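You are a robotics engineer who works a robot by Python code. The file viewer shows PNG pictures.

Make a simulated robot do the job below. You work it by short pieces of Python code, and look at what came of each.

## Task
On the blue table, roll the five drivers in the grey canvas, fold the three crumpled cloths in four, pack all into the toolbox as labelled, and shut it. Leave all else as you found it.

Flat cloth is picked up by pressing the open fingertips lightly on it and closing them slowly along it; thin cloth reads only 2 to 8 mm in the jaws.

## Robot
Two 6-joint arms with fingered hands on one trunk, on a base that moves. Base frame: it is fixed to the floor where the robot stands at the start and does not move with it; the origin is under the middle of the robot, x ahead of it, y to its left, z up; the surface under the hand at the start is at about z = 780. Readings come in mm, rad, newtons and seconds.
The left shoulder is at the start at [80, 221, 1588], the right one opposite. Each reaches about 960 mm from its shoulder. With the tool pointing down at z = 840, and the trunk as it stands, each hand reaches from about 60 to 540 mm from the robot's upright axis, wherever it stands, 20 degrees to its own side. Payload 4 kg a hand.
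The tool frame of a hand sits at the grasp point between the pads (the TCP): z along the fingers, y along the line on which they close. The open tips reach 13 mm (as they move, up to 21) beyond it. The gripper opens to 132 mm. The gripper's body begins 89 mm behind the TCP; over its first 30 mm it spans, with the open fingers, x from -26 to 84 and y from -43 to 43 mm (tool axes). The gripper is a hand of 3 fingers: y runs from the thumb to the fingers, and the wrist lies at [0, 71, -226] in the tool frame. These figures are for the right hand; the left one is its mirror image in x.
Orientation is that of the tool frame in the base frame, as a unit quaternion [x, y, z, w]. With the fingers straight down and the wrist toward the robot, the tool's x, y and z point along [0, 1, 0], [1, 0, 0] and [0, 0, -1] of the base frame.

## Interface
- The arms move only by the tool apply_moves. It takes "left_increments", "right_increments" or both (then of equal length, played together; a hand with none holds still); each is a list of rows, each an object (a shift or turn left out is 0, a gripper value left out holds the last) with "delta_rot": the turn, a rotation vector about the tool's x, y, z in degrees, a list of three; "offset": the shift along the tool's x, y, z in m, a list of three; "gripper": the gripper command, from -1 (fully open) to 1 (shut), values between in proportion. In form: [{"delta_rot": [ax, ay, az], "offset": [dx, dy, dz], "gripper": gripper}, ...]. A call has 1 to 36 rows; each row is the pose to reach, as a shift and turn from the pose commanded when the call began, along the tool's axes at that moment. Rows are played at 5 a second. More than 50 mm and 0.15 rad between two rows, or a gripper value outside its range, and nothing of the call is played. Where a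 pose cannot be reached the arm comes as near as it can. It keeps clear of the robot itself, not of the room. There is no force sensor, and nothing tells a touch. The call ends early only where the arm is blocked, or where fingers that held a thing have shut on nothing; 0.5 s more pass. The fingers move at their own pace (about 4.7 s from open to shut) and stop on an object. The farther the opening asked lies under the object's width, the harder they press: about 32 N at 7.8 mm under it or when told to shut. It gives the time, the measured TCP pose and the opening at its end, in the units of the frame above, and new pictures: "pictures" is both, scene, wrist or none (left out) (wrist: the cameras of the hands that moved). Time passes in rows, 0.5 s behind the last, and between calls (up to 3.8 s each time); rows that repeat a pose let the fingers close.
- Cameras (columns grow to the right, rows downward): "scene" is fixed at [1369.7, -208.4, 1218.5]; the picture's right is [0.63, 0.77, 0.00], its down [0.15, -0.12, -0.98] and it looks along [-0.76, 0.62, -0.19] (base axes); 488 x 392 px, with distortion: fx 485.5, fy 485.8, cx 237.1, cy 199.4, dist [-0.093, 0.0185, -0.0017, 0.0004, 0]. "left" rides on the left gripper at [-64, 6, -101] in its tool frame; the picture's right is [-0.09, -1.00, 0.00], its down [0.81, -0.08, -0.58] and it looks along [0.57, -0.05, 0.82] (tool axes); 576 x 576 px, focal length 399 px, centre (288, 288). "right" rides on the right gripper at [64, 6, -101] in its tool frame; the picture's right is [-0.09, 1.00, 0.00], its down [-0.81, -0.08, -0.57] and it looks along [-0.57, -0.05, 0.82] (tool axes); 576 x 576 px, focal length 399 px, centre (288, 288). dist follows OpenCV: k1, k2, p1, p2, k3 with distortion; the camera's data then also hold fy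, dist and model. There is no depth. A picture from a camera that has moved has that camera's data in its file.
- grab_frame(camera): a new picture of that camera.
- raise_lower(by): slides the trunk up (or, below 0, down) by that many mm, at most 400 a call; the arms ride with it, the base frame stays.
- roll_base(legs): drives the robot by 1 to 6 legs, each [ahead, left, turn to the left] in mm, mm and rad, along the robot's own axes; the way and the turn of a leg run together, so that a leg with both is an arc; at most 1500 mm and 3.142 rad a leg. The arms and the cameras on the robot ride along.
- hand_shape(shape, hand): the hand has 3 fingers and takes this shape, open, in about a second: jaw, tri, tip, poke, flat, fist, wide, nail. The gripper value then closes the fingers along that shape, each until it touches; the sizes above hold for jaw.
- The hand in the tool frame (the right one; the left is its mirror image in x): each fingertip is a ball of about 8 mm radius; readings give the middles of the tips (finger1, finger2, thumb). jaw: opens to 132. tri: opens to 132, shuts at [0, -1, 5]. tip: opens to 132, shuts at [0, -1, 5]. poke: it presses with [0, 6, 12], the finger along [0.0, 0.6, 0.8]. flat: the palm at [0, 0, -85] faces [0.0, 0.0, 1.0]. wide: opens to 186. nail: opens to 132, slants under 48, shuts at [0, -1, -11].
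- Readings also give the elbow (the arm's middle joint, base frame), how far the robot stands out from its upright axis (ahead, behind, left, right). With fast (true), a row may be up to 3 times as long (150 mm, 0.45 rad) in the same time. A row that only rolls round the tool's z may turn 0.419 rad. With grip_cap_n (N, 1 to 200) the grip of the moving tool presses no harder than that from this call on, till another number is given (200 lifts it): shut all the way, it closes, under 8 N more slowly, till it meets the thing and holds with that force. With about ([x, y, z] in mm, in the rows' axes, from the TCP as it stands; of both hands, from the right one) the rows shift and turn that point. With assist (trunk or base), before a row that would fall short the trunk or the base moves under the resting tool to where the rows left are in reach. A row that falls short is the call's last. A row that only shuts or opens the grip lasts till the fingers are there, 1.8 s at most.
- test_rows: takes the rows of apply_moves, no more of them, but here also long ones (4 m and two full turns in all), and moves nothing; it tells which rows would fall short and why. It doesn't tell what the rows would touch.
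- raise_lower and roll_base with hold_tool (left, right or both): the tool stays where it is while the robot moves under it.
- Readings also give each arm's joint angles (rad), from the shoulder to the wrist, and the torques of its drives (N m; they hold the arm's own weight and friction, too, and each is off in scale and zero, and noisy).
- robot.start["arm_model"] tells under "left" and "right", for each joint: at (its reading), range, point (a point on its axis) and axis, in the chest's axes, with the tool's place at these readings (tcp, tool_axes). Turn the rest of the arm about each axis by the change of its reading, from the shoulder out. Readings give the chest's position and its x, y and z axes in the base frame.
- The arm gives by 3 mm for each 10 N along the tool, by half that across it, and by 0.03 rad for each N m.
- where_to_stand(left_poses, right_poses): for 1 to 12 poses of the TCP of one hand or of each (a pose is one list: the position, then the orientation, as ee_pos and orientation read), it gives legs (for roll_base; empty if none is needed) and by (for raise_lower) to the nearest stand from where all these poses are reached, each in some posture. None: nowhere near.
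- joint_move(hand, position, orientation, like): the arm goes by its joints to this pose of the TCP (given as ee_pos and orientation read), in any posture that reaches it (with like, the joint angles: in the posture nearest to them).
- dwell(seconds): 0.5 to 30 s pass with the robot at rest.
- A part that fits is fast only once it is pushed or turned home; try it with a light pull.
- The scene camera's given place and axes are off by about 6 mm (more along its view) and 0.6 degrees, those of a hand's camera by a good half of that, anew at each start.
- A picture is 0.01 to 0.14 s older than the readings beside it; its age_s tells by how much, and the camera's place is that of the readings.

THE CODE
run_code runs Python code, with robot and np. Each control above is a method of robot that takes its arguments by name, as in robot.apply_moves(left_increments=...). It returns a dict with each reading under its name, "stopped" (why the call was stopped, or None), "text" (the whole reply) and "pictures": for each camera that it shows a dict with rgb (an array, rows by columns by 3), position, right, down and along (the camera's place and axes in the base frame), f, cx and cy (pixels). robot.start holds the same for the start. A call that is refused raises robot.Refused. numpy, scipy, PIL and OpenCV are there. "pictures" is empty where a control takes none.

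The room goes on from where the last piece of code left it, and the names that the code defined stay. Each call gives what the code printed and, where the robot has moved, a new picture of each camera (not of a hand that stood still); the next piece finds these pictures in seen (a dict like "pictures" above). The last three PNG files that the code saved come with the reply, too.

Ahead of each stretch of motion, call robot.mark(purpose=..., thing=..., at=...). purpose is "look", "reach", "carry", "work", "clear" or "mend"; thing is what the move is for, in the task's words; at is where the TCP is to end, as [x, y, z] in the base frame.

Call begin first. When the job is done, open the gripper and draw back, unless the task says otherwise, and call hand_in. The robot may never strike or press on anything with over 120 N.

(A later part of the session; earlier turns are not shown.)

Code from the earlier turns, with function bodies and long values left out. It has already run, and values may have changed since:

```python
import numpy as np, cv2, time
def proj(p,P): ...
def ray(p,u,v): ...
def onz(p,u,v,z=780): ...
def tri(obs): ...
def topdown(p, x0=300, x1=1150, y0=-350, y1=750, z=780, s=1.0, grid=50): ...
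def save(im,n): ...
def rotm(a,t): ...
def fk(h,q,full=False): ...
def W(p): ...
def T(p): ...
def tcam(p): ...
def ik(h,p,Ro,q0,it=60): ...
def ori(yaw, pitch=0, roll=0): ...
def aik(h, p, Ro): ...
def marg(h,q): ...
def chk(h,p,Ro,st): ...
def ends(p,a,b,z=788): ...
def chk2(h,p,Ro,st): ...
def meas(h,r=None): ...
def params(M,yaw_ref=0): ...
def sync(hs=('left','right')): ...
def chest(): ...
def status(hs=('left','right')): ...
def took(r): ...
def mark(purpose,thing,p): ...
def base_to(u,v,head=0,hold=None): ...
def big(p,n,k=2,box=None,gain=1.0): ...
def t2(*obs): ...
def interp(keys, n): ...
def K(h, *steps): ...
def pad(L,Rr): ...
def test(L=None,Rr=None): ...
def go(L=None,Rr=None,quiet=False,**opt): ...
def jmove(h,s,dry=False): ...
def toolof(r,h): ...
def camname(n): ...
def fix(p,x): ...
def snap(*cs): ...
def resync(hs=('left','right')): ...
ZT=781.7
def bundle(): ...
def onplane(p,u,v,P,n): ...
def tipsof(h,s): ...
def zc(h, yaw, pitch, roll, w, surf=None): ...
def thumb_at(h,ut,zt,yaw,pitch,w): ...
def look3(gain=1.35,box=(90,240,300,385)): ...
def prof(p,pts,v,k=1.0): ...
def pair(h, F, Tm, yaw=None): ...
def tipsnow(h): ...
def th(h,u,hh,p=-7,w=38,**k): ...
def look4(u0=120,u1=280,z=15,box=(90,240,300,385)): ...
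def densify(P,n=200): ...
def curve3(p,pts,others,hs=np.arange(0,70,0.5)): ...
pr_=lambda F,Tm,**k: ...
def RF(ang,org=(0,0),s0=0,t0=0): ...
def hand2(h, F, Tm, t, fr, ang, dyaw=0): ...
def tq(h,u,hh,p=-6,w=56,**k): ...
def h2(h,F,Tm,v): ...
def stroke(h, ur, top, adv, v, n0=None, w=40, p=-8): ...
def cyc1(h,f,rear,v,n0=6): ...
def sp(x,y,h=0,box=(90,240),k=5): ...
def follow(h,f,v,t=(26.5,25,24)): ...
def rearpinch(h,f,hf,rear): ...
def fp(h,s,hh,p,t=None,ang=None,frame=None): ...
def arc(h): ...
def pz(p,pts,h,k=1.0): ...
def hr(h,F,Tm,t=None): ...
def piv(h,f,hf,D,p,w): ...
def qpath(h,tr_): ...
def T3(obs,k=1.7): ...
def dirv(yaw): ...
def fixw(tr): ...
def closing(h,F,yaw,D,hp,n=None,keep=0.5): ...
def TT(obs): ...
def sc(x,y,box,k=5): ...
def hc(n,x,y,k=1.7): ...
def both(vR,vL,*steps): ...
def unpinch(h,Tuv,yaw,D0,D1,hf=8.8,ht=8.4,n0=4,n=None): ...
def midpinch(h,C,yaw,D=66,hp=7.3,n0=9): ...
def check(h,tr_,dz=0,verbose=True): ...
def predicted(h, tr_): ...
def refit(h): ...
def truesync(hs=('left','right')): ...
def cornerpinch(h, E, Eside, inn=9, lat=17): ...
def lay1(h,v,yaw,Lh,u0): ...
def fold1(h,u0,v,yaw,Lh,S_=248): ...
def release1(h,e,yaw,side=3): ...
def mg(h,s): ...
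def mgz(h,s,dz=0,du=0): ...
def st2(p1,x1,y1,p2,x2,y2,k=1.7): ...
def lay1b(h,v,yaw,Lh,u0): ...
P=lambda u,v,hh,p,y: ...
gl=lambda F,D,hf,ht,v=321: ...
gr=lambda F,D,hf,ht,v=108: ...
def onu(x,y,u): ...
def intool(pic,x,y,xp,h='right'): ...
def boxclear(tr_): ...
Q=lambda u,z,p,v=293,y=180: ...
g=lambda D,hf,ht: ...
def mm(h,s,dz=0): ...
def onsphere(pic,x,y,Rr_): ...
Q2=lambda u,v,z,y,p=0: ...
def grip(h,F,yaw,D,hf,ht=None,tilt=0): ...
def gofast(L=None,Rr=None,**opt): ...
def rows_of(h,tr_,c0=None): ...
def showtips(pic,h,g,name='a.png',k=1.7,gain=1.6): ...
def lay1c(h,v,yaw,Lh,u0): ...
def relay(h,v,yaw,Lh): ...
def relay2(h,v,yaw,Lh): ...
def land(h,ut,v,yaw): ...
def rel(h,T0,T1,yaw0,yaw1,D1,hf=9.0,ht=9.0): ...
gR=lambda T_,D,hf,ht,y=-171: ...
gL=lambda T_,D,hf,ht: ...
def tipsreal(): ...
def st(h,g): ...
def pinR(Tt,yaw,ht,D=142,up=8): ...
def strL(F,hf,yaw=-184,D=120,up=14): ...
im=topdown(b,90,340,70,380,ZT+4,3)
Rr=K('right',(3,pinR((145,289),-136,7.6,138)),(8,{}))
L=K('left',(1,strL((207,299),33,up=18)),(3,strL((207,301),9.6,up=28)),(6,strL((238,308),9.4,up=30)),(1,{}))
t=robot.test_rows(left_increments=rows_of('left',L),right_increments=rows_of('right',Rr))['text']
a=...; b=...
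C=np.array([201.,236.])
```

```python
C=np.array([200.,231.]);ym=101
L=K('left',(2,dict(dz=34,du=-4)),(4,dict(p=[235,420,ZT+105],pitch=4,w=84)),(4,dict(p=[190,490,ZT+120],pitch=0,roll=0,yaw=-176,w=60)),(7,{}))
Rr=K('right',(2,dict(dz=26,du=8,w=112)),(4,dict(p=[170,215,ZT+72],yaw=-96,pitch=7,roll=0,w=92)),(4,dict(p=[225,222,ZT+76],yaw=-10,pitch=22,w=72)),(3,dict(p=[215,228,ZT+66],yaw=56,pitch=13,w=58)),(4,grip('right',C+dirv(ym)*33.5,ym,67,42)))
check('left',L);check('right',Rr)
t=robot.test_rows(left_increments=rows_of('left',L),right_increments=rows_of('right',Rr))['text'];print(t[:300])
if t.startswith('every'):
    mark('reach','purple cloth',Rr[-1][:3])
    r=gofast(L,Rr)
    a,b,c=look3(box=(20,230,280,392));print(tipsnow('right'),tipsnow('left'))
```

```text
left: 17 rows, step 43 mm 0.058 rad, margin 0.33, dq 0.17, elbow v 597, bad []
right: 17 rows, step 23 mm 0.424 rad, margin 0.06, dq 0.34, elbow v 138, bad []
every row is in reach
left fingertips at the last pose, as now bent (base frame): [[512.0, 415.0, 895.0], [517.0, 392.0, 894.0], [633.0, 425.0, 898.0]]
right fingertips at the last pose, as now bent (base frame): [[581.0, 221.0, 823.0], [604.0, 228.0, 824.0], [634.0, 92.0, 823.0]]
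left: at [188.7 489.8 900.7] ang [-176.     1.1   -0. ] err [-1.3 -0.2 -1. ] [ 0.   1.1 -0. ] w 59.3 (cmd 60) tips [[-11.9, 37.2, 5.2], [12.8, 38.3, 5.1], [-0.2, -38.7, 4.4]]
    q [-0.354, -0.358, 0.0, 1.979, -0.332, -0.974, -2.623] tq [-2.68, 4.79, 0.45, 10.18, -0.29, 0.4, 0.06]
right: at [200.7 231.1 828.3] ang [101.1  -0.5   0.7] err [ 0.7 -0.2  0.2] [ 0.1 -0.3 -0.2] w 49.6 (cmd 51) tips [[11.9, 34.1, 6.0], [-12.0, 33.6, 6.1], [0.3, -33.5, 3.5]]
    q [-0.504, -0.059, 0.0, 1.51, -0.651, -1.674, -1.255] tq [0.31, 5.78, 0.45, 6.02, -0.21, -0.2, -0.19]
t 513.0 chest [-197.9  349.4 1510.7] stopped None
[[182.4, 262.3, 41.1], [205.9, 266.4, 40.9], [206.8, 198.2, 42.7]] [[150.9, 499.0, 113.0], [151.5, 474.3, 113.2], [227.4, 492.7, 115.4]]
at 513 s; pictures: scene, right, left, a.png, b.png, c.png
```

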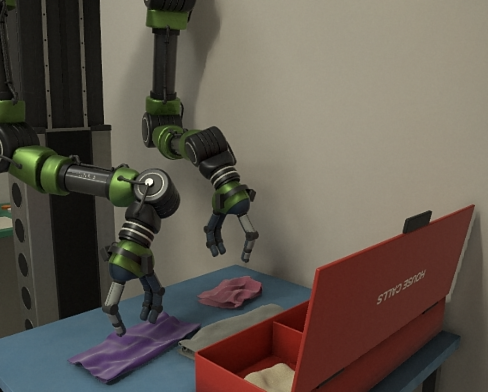

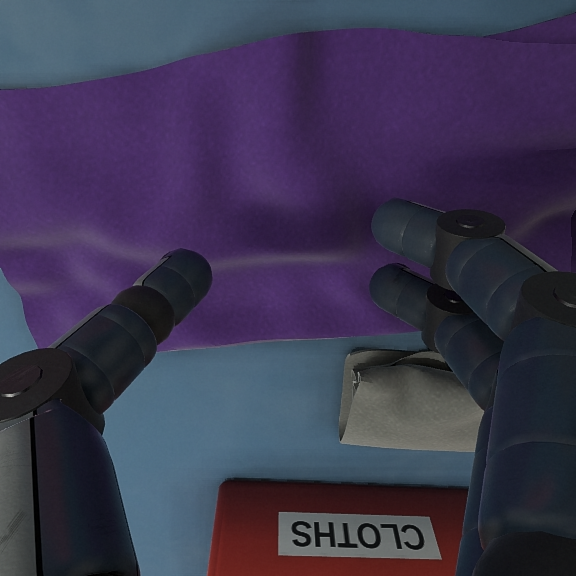

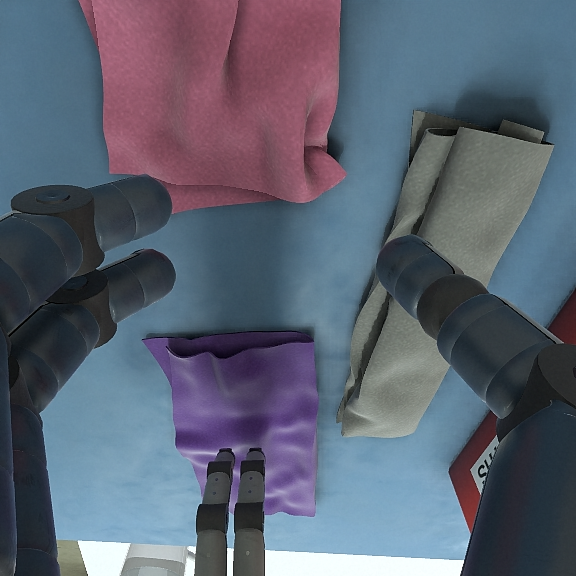

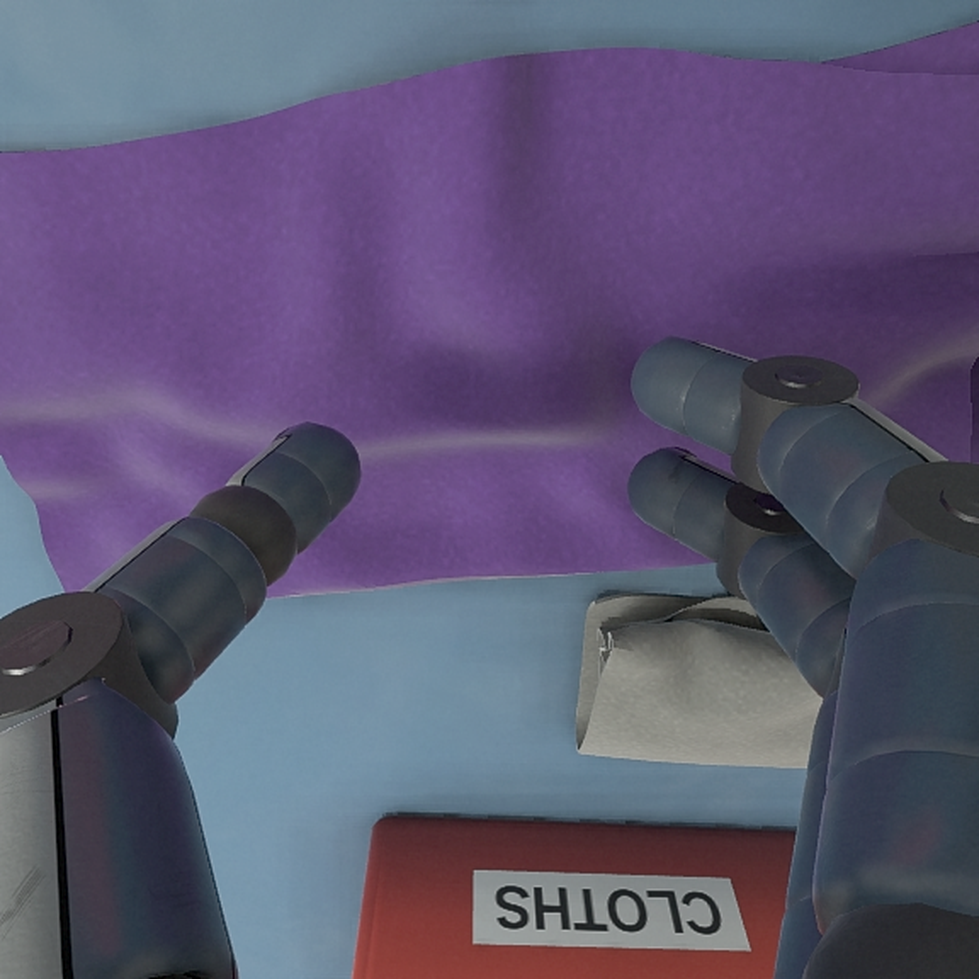

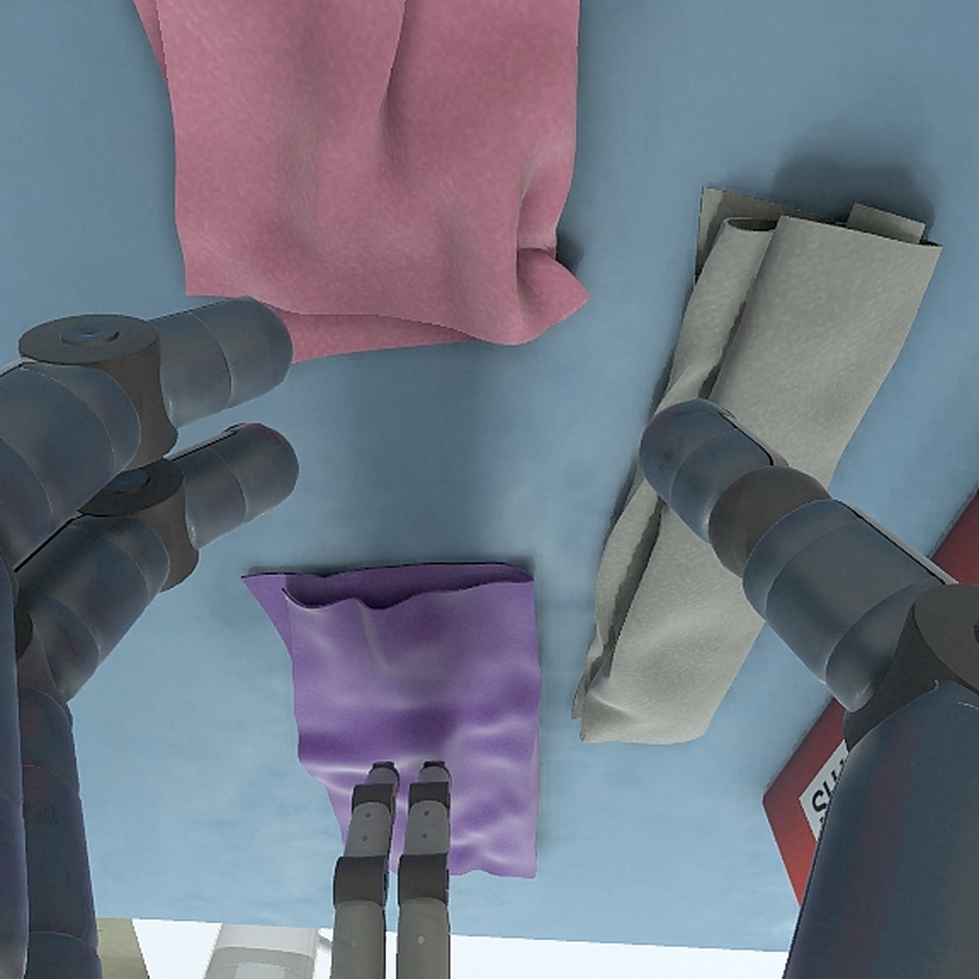

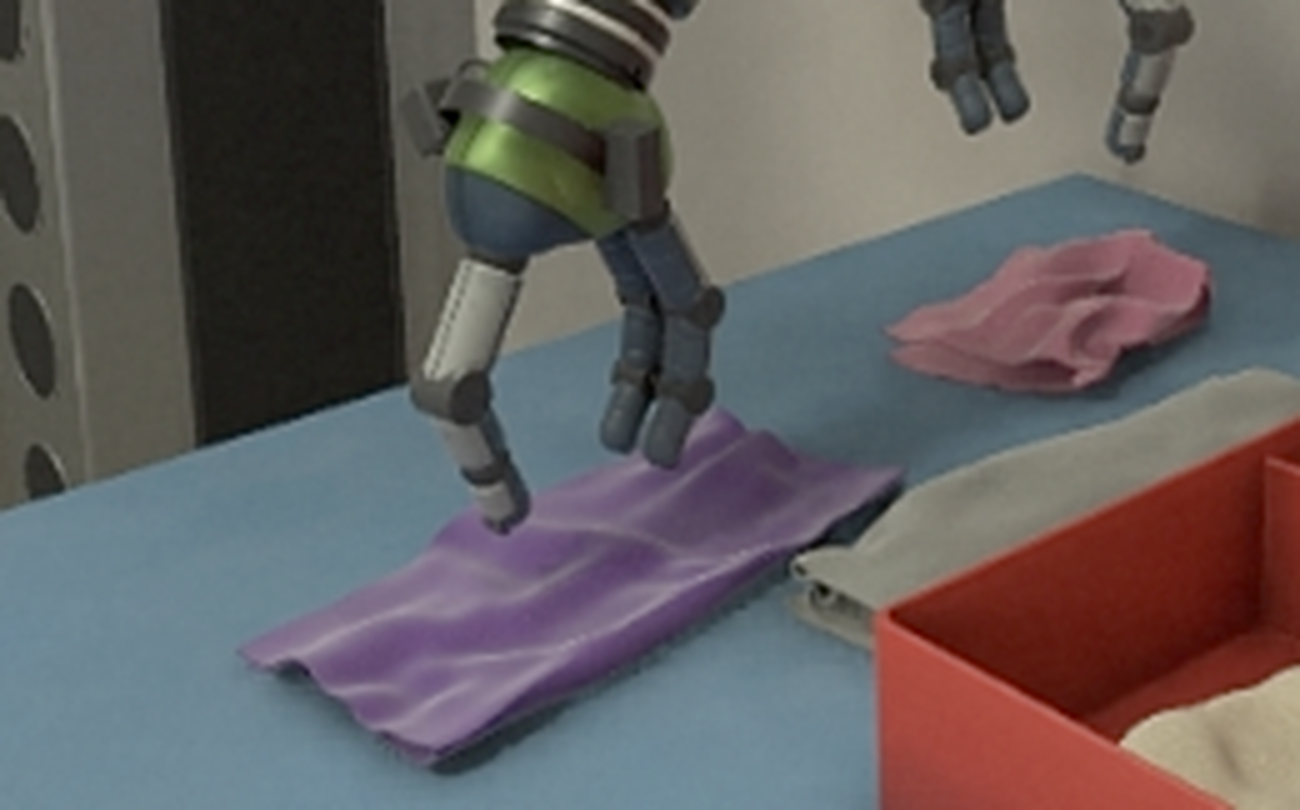

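```python
bx=(20,230)
print('left end: low corner',pz(b,[(243,577)],1,1.7),'upper corner',pz(b,[(284,590)],10,1.7),'mid low',pz(b,[(410,563)],1,1.7),'fold',pz(b,[(533,577)],4,1.7))
print('right end: fold',pz(b,[(536,877)],4,1.7),pz(a,[(0,455),(40,520),(62,590)],3,1.7),sp(435,765,2,bx),sp(238,655,2,bx))
print('near edge',pz(a,[(0,152),(200,127),(400,78),(600,48),(820,62),(975,74)],3,1.7))
print('fold',pz(a,[(275,597),(450,580),(700,563)],4,1.7))
showtips(a,'right',grip('right',C+dirv(ym)*33.5,ym,67,7.4,7.0))
```

```text
left end: low corner [[113.0, 340.0]] upper corner [[132.0, 344.0]] mid low [[182.0, 358.0]] fold [[234.0, 361.0]]
right end: fold [[287.0, 109.0]] [[235.0, 110.0], [255.0, 114.0], [281.0, 114.0]] [280.0, 124.0, 2.0] [172.0, 110.0, 2.0]
near edge [[164.0, 131.0], [156.0, 171.0], [144.0, 208.0], [136.0, 245.0], [134.0, 286.0], [133.0, 315.0]]
fold [[278.0, 175.0], [267.0, 226.0], [254.0, 296.0]]
[181.8 261.9   1.3]
[205.3 266.5   1.3]
[206.5 197.6   0.9]
at 513 s; pictures: a.png
```

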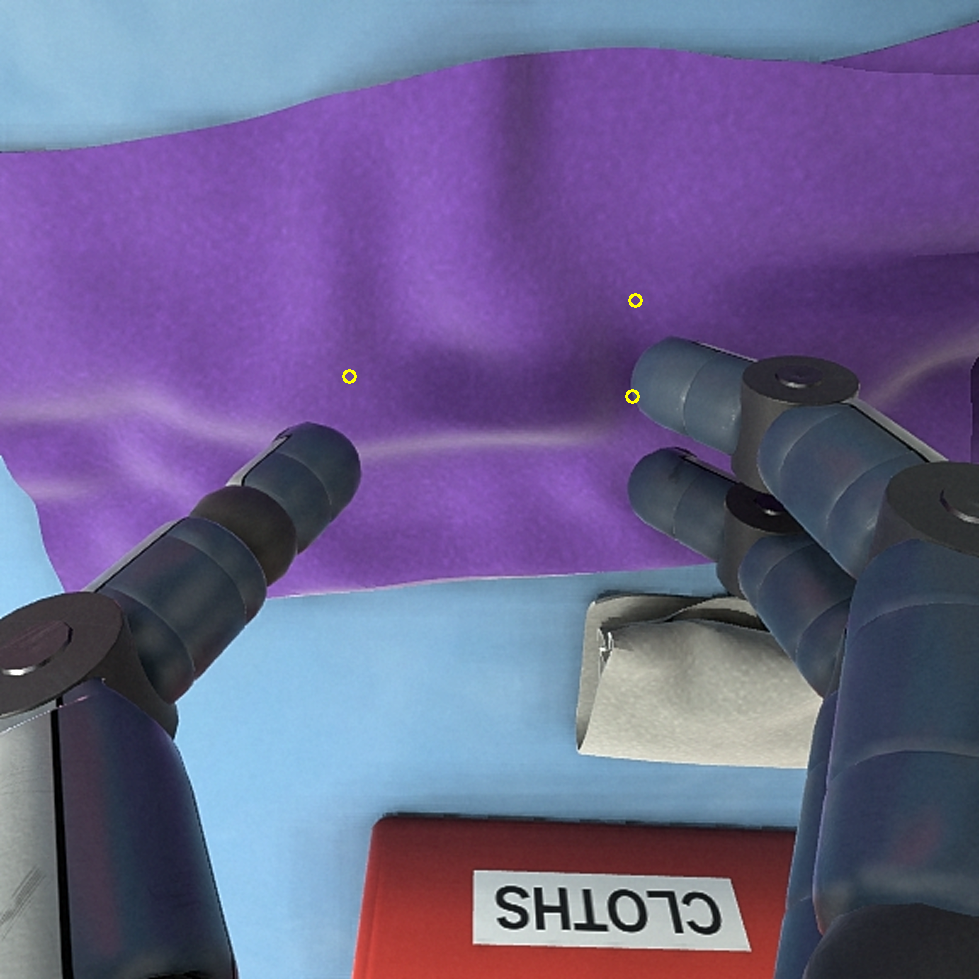

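```python
C=np.array([204.,230.5]);ym=101.5;D=68;F=C+dirv(ym)*D/2
Rr=fixw(K('right',(3,grip('right',F,ym,D,7.3,6.7)),(1,{}),*closing('right',F,ym,D,7.2)))
mark('reach','purple cloth',Rr[-1][:3])
r=go(None,Rr,grip_cap_n=25)
a,b,c=look3(box=(20,230,280,392));print(tipsnow('right'))
```

```text
right: 16 rows, step 16 mm 0.005 rad, margin 0.37, dq 0.06, elbow v 142, bad []
right: at [204.2 231.  793.7] ang [101.5  -0.7   2.4] err [0.2 0.3 0.5] [ 0.  -0.2 -0.1] w 12.1 (cmd 0) tips [[12.1, 8.8, 2.1], [-11.5, 8.1, 2.7], [-0.1, -4.5, -1.4]]
    q [-0.48, -0.033, 0.0, 1.384, -0.625, -1.562, -1.218] tq [-0.14, 6.17, 0.24, 5.19, -0.13, -0.08, -0.16]
t 516.7 chest [-197.7  349.5 1510.7] stopped None
[[190.5, 237.3, 10.3], [213.8, 241.3, 9.6], [205.2, 226.5, 13.2]]
at 517 s; pictures: scene, right, a.png, b.png, c.png
```

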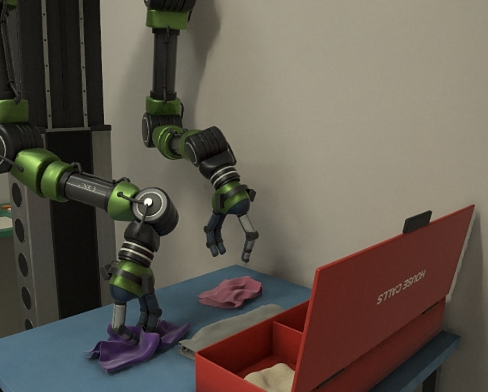

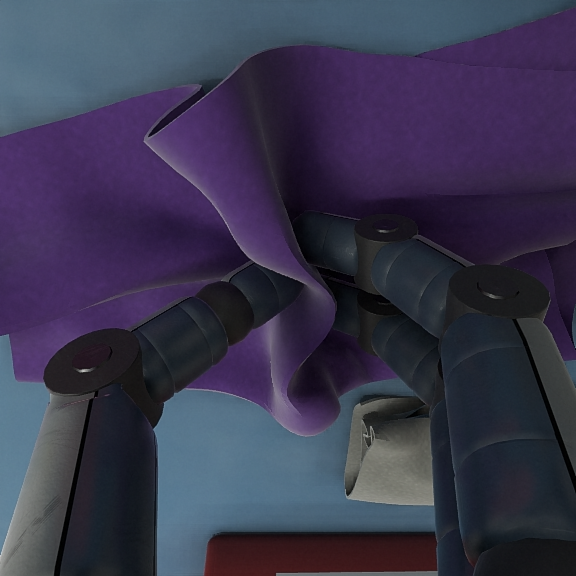

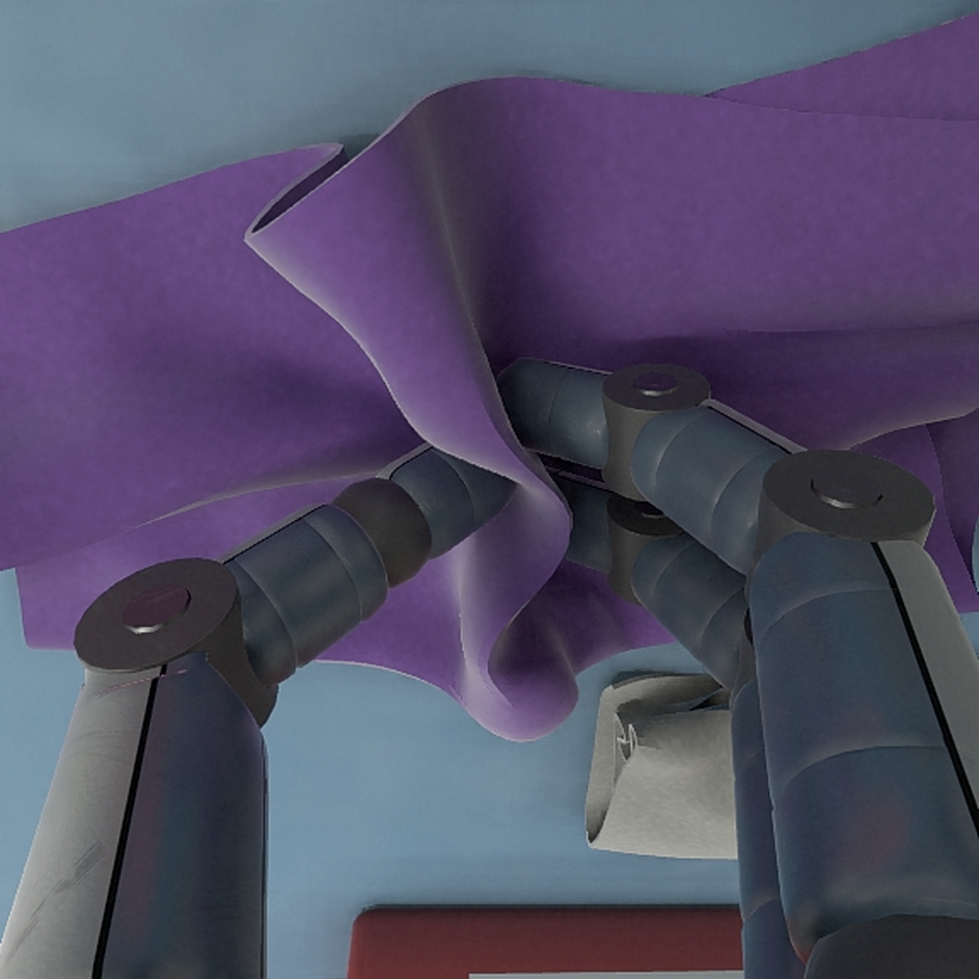

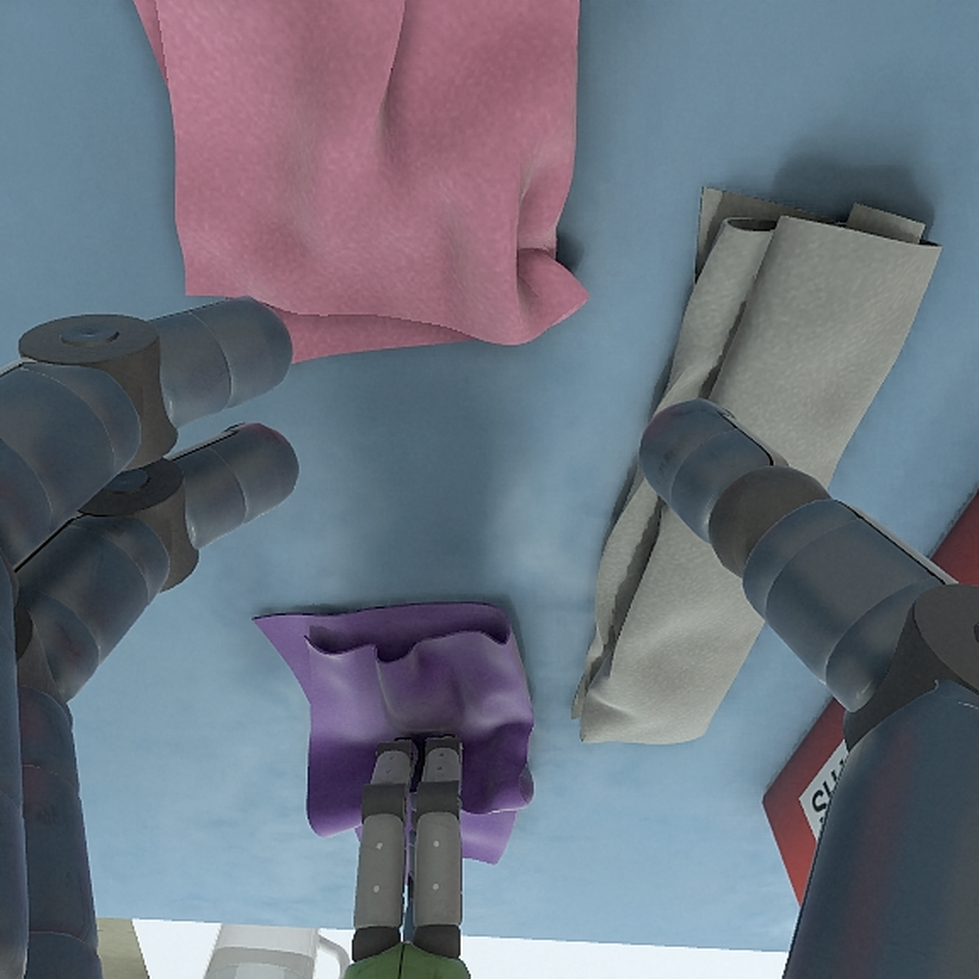

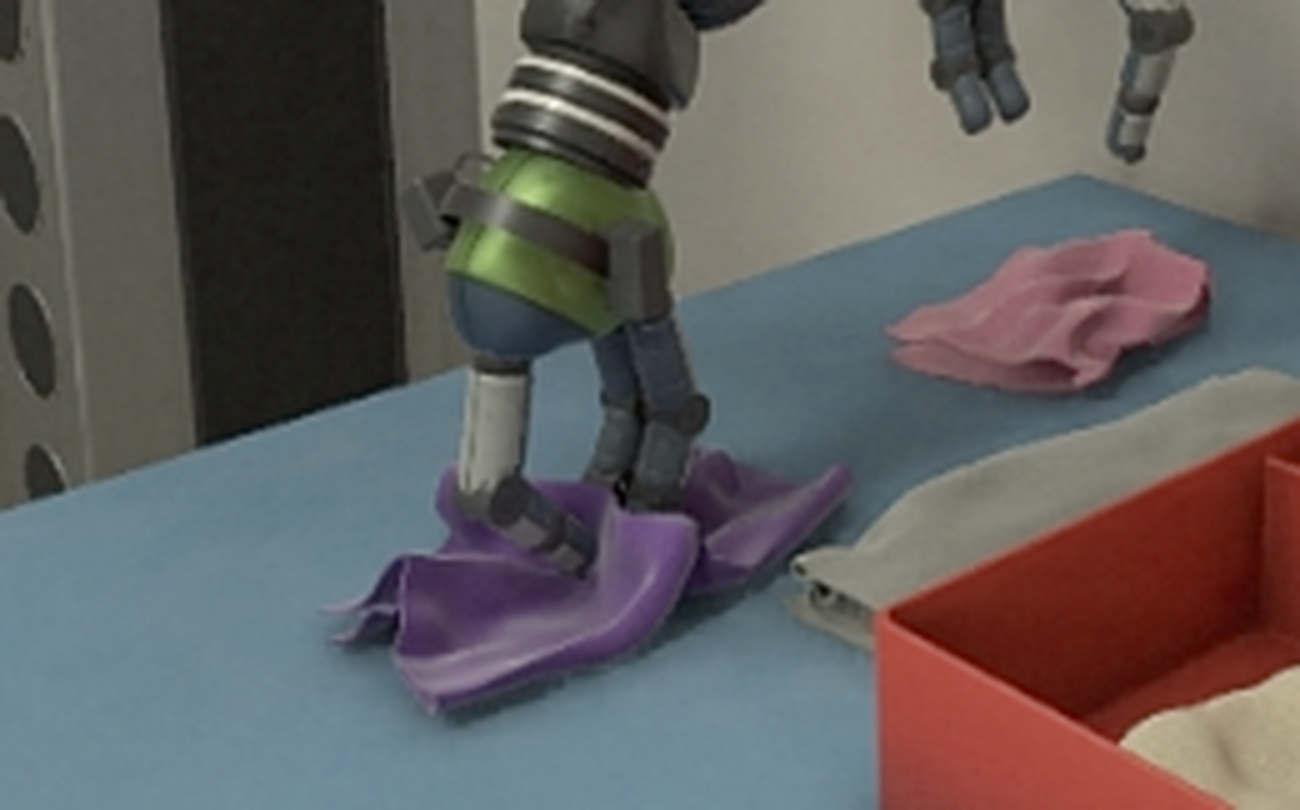

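```python
Rr=K('right',(3,dict(dz=45)),(4,dict(p=[222,238,ZT+150],yaw=112,pitch=0,roll=0)))
mark('work','purple cloth',Rr[-1][:3])
r=go(None,Rr)
a,b,c=look3(box=(20,200,280,392));print(tipsnow('right'))
```

```text
right: 7 rows, step 29 mm 0.064 rad, margin 0.22, dq 0.09, elbow v 139, bad []
right: at [222.3 238.6 932. ] ang [111.9   0.1  -0.1] err [0.3 0.6 0.3] [-0.1  0.1 -0.1] w 11.7 (cmd 0) tips [[12.1, 8.8, 2.1], [-11.5, 8.1, 2.7], [-0.1, -4.5, -1.4]]
    q [-0.511, -0.058, 0.0, 1.808, -0.716, -1.789, -1.588] tq [-0.56, 5.34, -0.25, 6.6, -0.17, 0.0, 0.02]
t 518.7 chest [-197.6  349.5 1510.6] stopped None
[[207.8, 242.3, 148.2], [230.0, 250.4, 147.6], [224.1, 234.5, 151.7]]
at 521 s; pictures: scene, right, a.png, b.png, c.png
```

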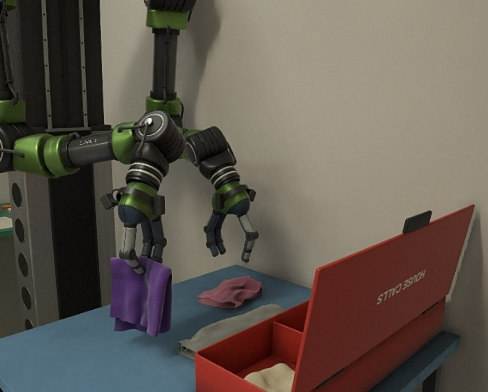

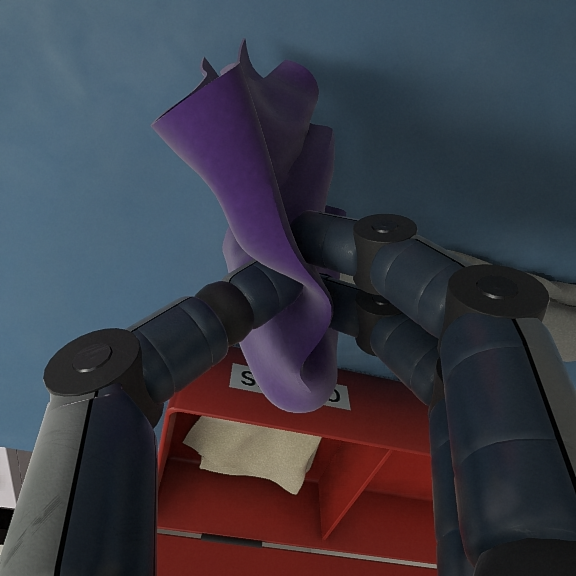

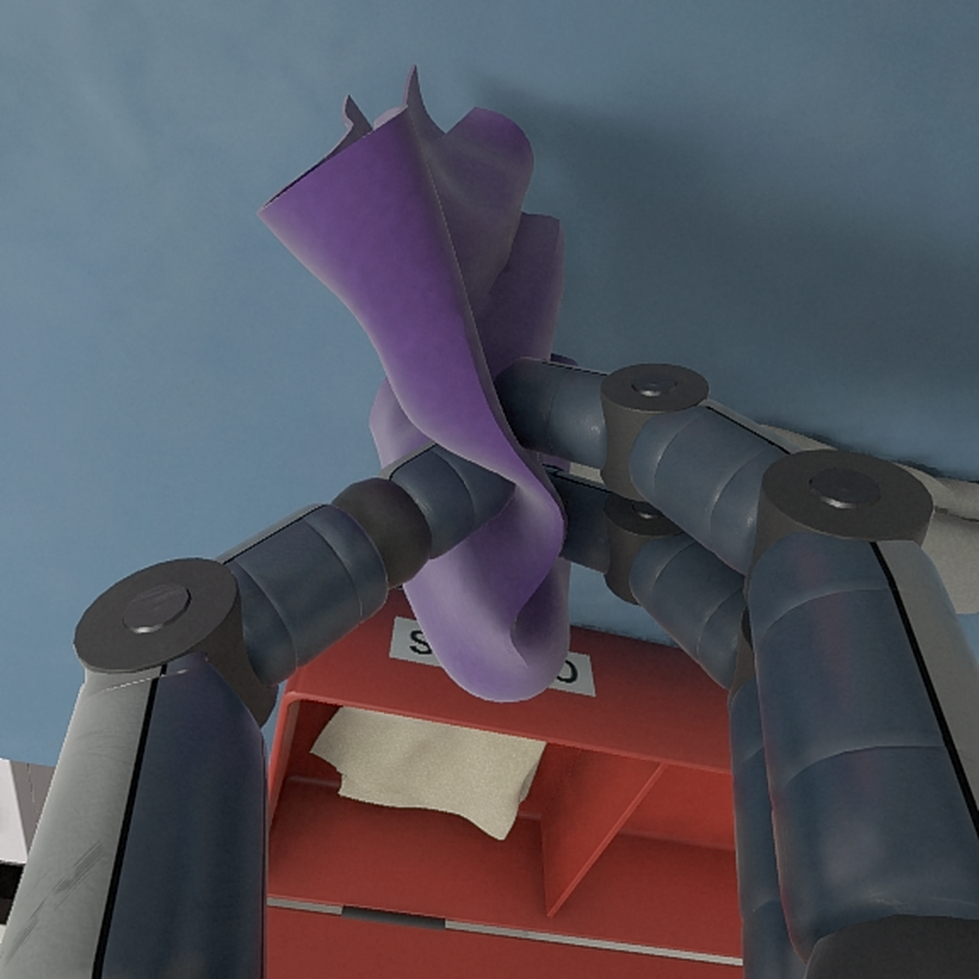

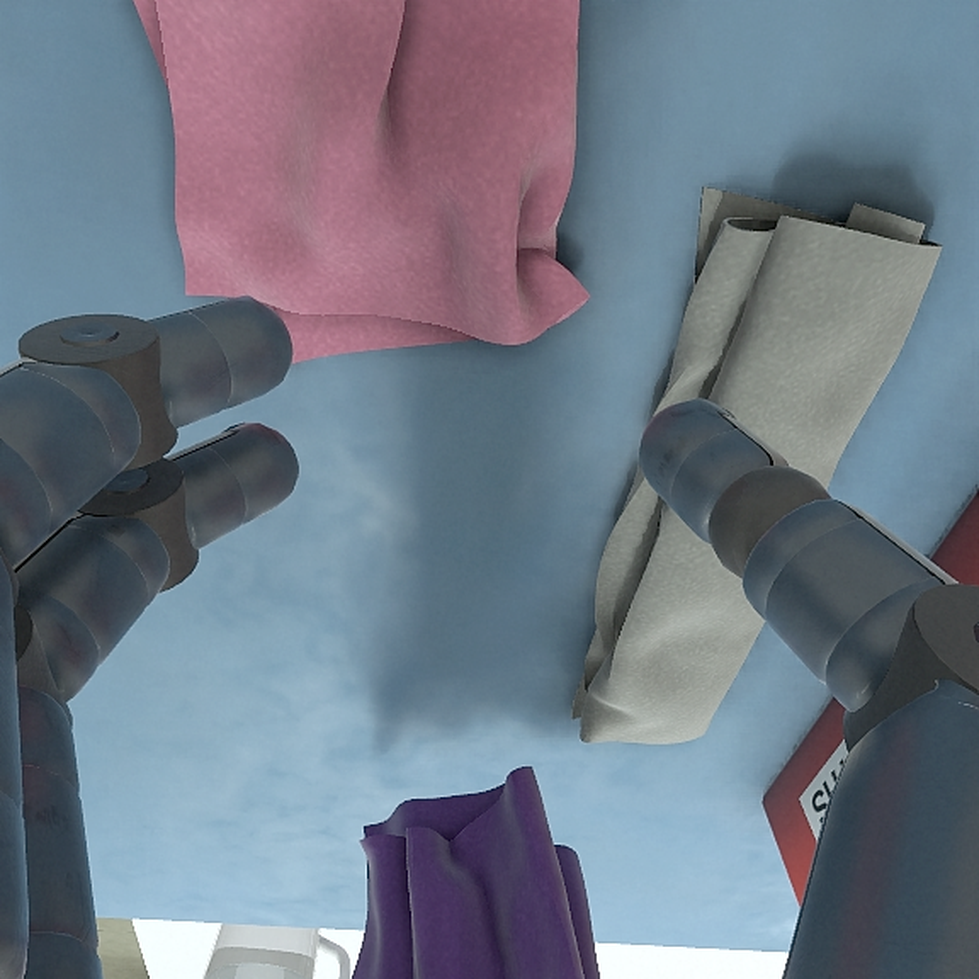

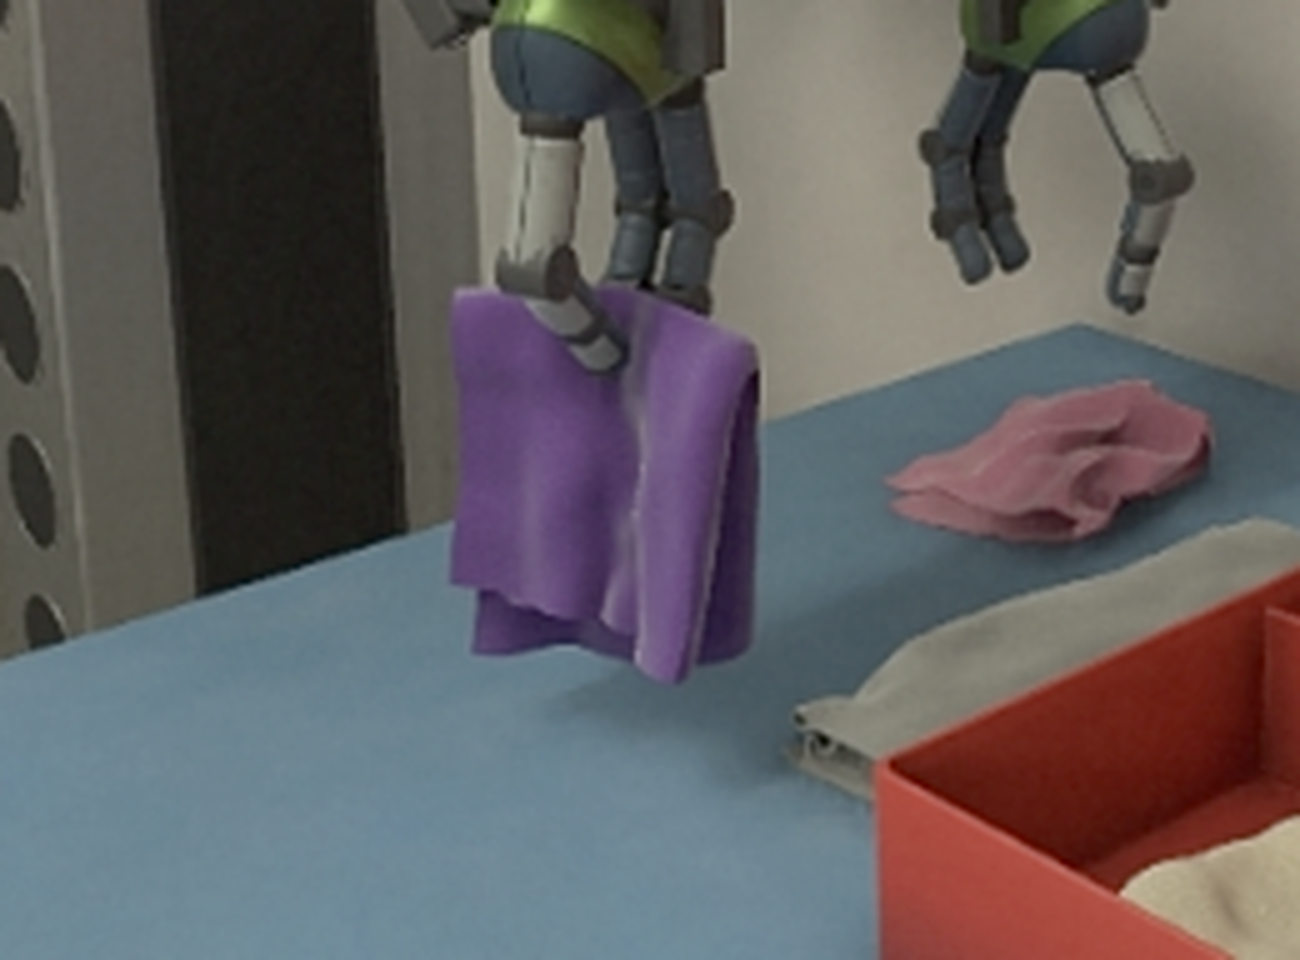

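```python
bx=(20,200)
print('finger half, fold corner',TT([hc('left',525,768),sc(735,662,bx)]))
print('finger half, open corner',TT([hc('left',363,827),sc(473,654,bx)]))
print('thumb half, open corner',TT([hc('right',349,96),sc(450,583,bx)]))
print('top open',TT([hc('right',259,212),sc(455,290,bx)]),'top fold',TT([hc('right',510,700),sc(750,350,bx)]))
print('beige',pz(a,[(310,752),(340,793),(425,808),(503,838),(545,742)],12,1.7))
dz=10
Rr=K('right',(5,Q2(340,275,992,146,0)),(5,Q(470,998,2)),(2,Q(505,968+dz,10)),(2,Q(535,936+dz,19)),(2,Q(553,906+dz,25)))
check('right',Rr);print(boxclear(Rr))
t=robot.test_rows(right_increments=rows_of('right',Rr))['text'];print(t[:200])
```

```text
finger half, fold corner ([247.9, 267.5, 30.7], [2.0, 0.8])
finger half, open corner ([175.4, 203.1, 29.6], [1.0, 0.4])
thumb half, open corner ([183.1, 191.0, 63.6], [2.1, 0.4])
top open ([183.2, 199.4, 171.7], [7.8, 0.7]) top fold ([275.6, 258.9, 157.6], [2.4, 0.5])
beige [[534.0, 219.0], [572.0, 244.0], [573.0, 300.0], [595.0, 359.0], [484.0, 351.0]]
right: 16 rows, step 32 mm 0.157 rad, margin 0.21, dq 0.21, elbow v 194, bad []
{'front': np.float64(118.2), 'front2': np.float64(121.3), 'back': np.float64(51.0), 'lid': np.float64(13.3)}
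every row is in reach
right fingertips at the last pose, as now bent (base frame): [[952.0, 246.0, 911.0], [949.0, 270.0, 910.0], [960.0, 259.0, 919.0]]
at 521 s; pictures: scene
```

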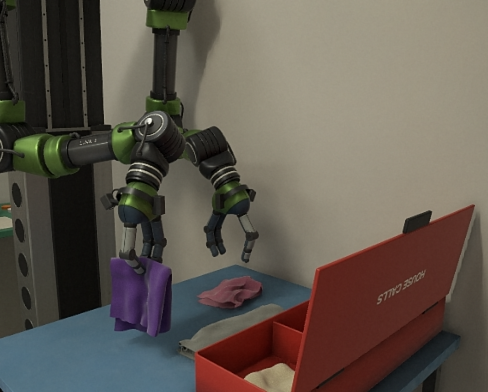

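```python
Rr=K('right',(5,Q2(330,272,996,143,0)),(6,Q(470,1002,2,v=290)),(2,Q(505,978,10,v=290)),(2,Q(535,948,19,v=290)),(2,Q(552,922,25,v=290)))
print(boxclear(Rr))
mark('carry','purple cloth',[462,290,826])
r=go(None,Rr)
a,b,c=look3(box=(170,232,430,392))
```

```text
{'front': np.float64(121.3), 'front2': np.float64(124.3), 'back': np.float64(56.7), 'lid': np.float64(15.4)}
right: 17 rows, step 31 mm 0.141 rad, margin 0.20, dq 0.17, elbow v 191, bad []
right: at [552.4 290.4 922.2] ang [179.9  25.2  -0.3] err [0.4 0.4 0.2] [-0.1  0.2 -0.3] w 9.9 (cmd 0) tips [[12.1, 7.3, 2.7], [-11.5, 8.1, 2.7], [-0.1, -4.5, -1.4]]
    q [-0.307, 0.471, 0.0, 0.925, -0.819, -0.393, -2.232] tq [-0.5, 14.25, -1.41, 6.88, -0.12, 0.16, -0.2]
t 525.1 chest [-196.3  349.8 1510.6] stopped None
at 525 s; pictures: scene, right, a.png, b.png, c.png
```

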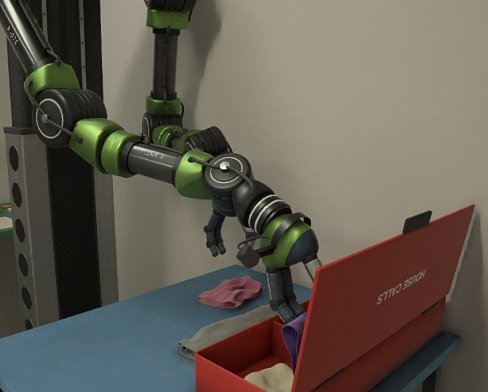

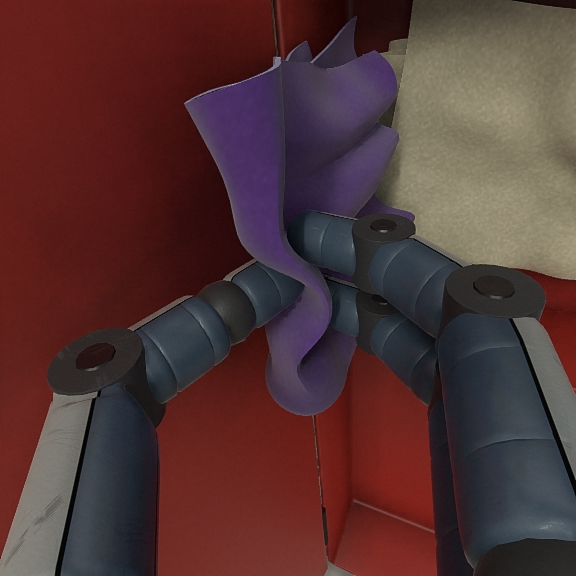

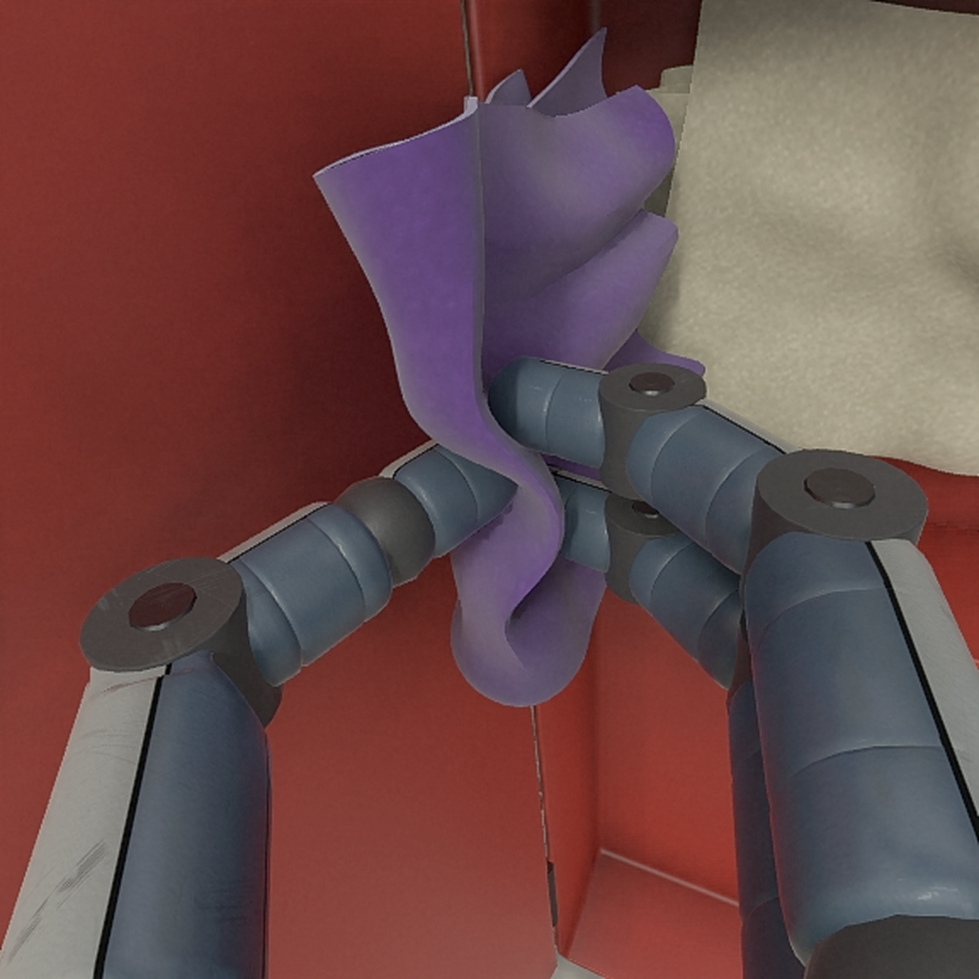

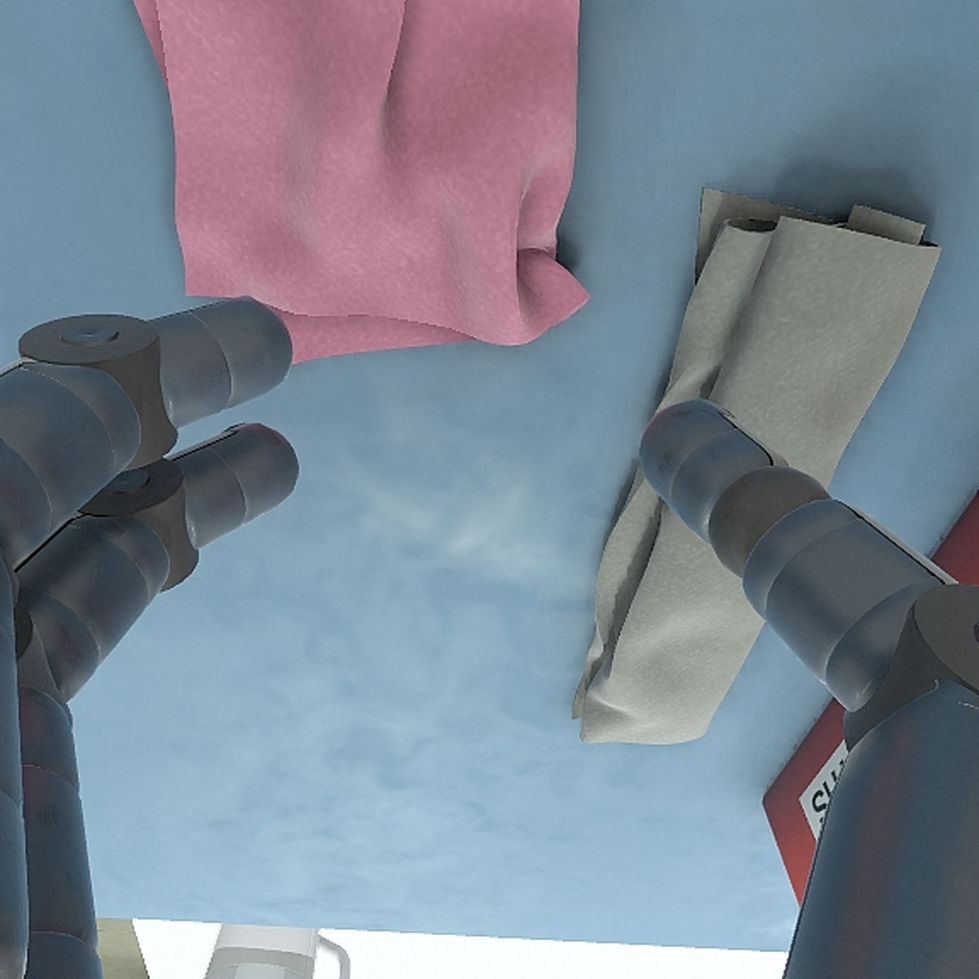

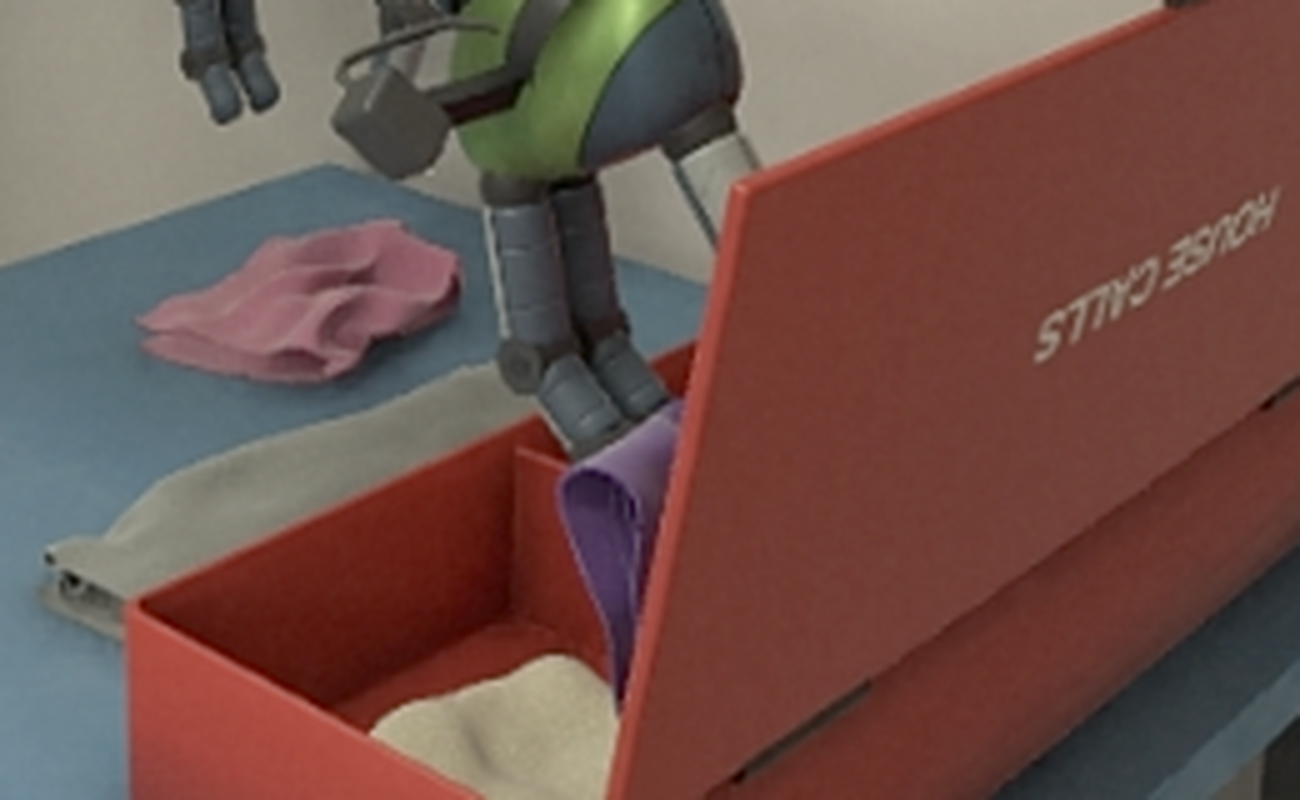

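```python
print('beige back edge',pz(a,[(700,5),(680,190)],14,1.7))
Rr=K('right',(2,Q(536,911,26,v=291)),(2,Q(506,890,26,v=291)),(2,Q(480,857,19,v=291)),(2,Q(464,826,8,v=291)))
print(boxclear(Rr))
r=go(None,Rr)
a,b,c=look3(box=(170,232,430,392))
```

```text
beige back edge [[546.0, 225.0], [548.0, 270.0]]
{'front': np.float64(10.1), 'front2': np.float64(14.0), 'back': np.float64(56.4), 'lid': np.float64(21.5)}
right: 8 rows, step 21 mm 0.107 rad, margin 0.45, dq 0.15, elbow v 193, bad []
right: at [464.  290.6 826.4] ang [179.9   8.   -0.1] err [-0.  -0.4  0.4] [-0.1 -0.  -0.1] w 9.7 (cmd 0) tips [[12.1, 7.3, 2.7], [-11.5, 8.1, 2.7], [-0.1, -4.5, -1.4]]
    q [-0.325, 0.443, 0.0, 0.796, -0.539, -0.489, -2.433] tq [-0.07, 12.95, 0.12, 6.3, 0.07, 0.21, -0.01]
t 527.3 chest [-196.2  349.8 1510.6] stopped None
at 527 s; pictures: scene, right, a.png, b.png, c.png
```

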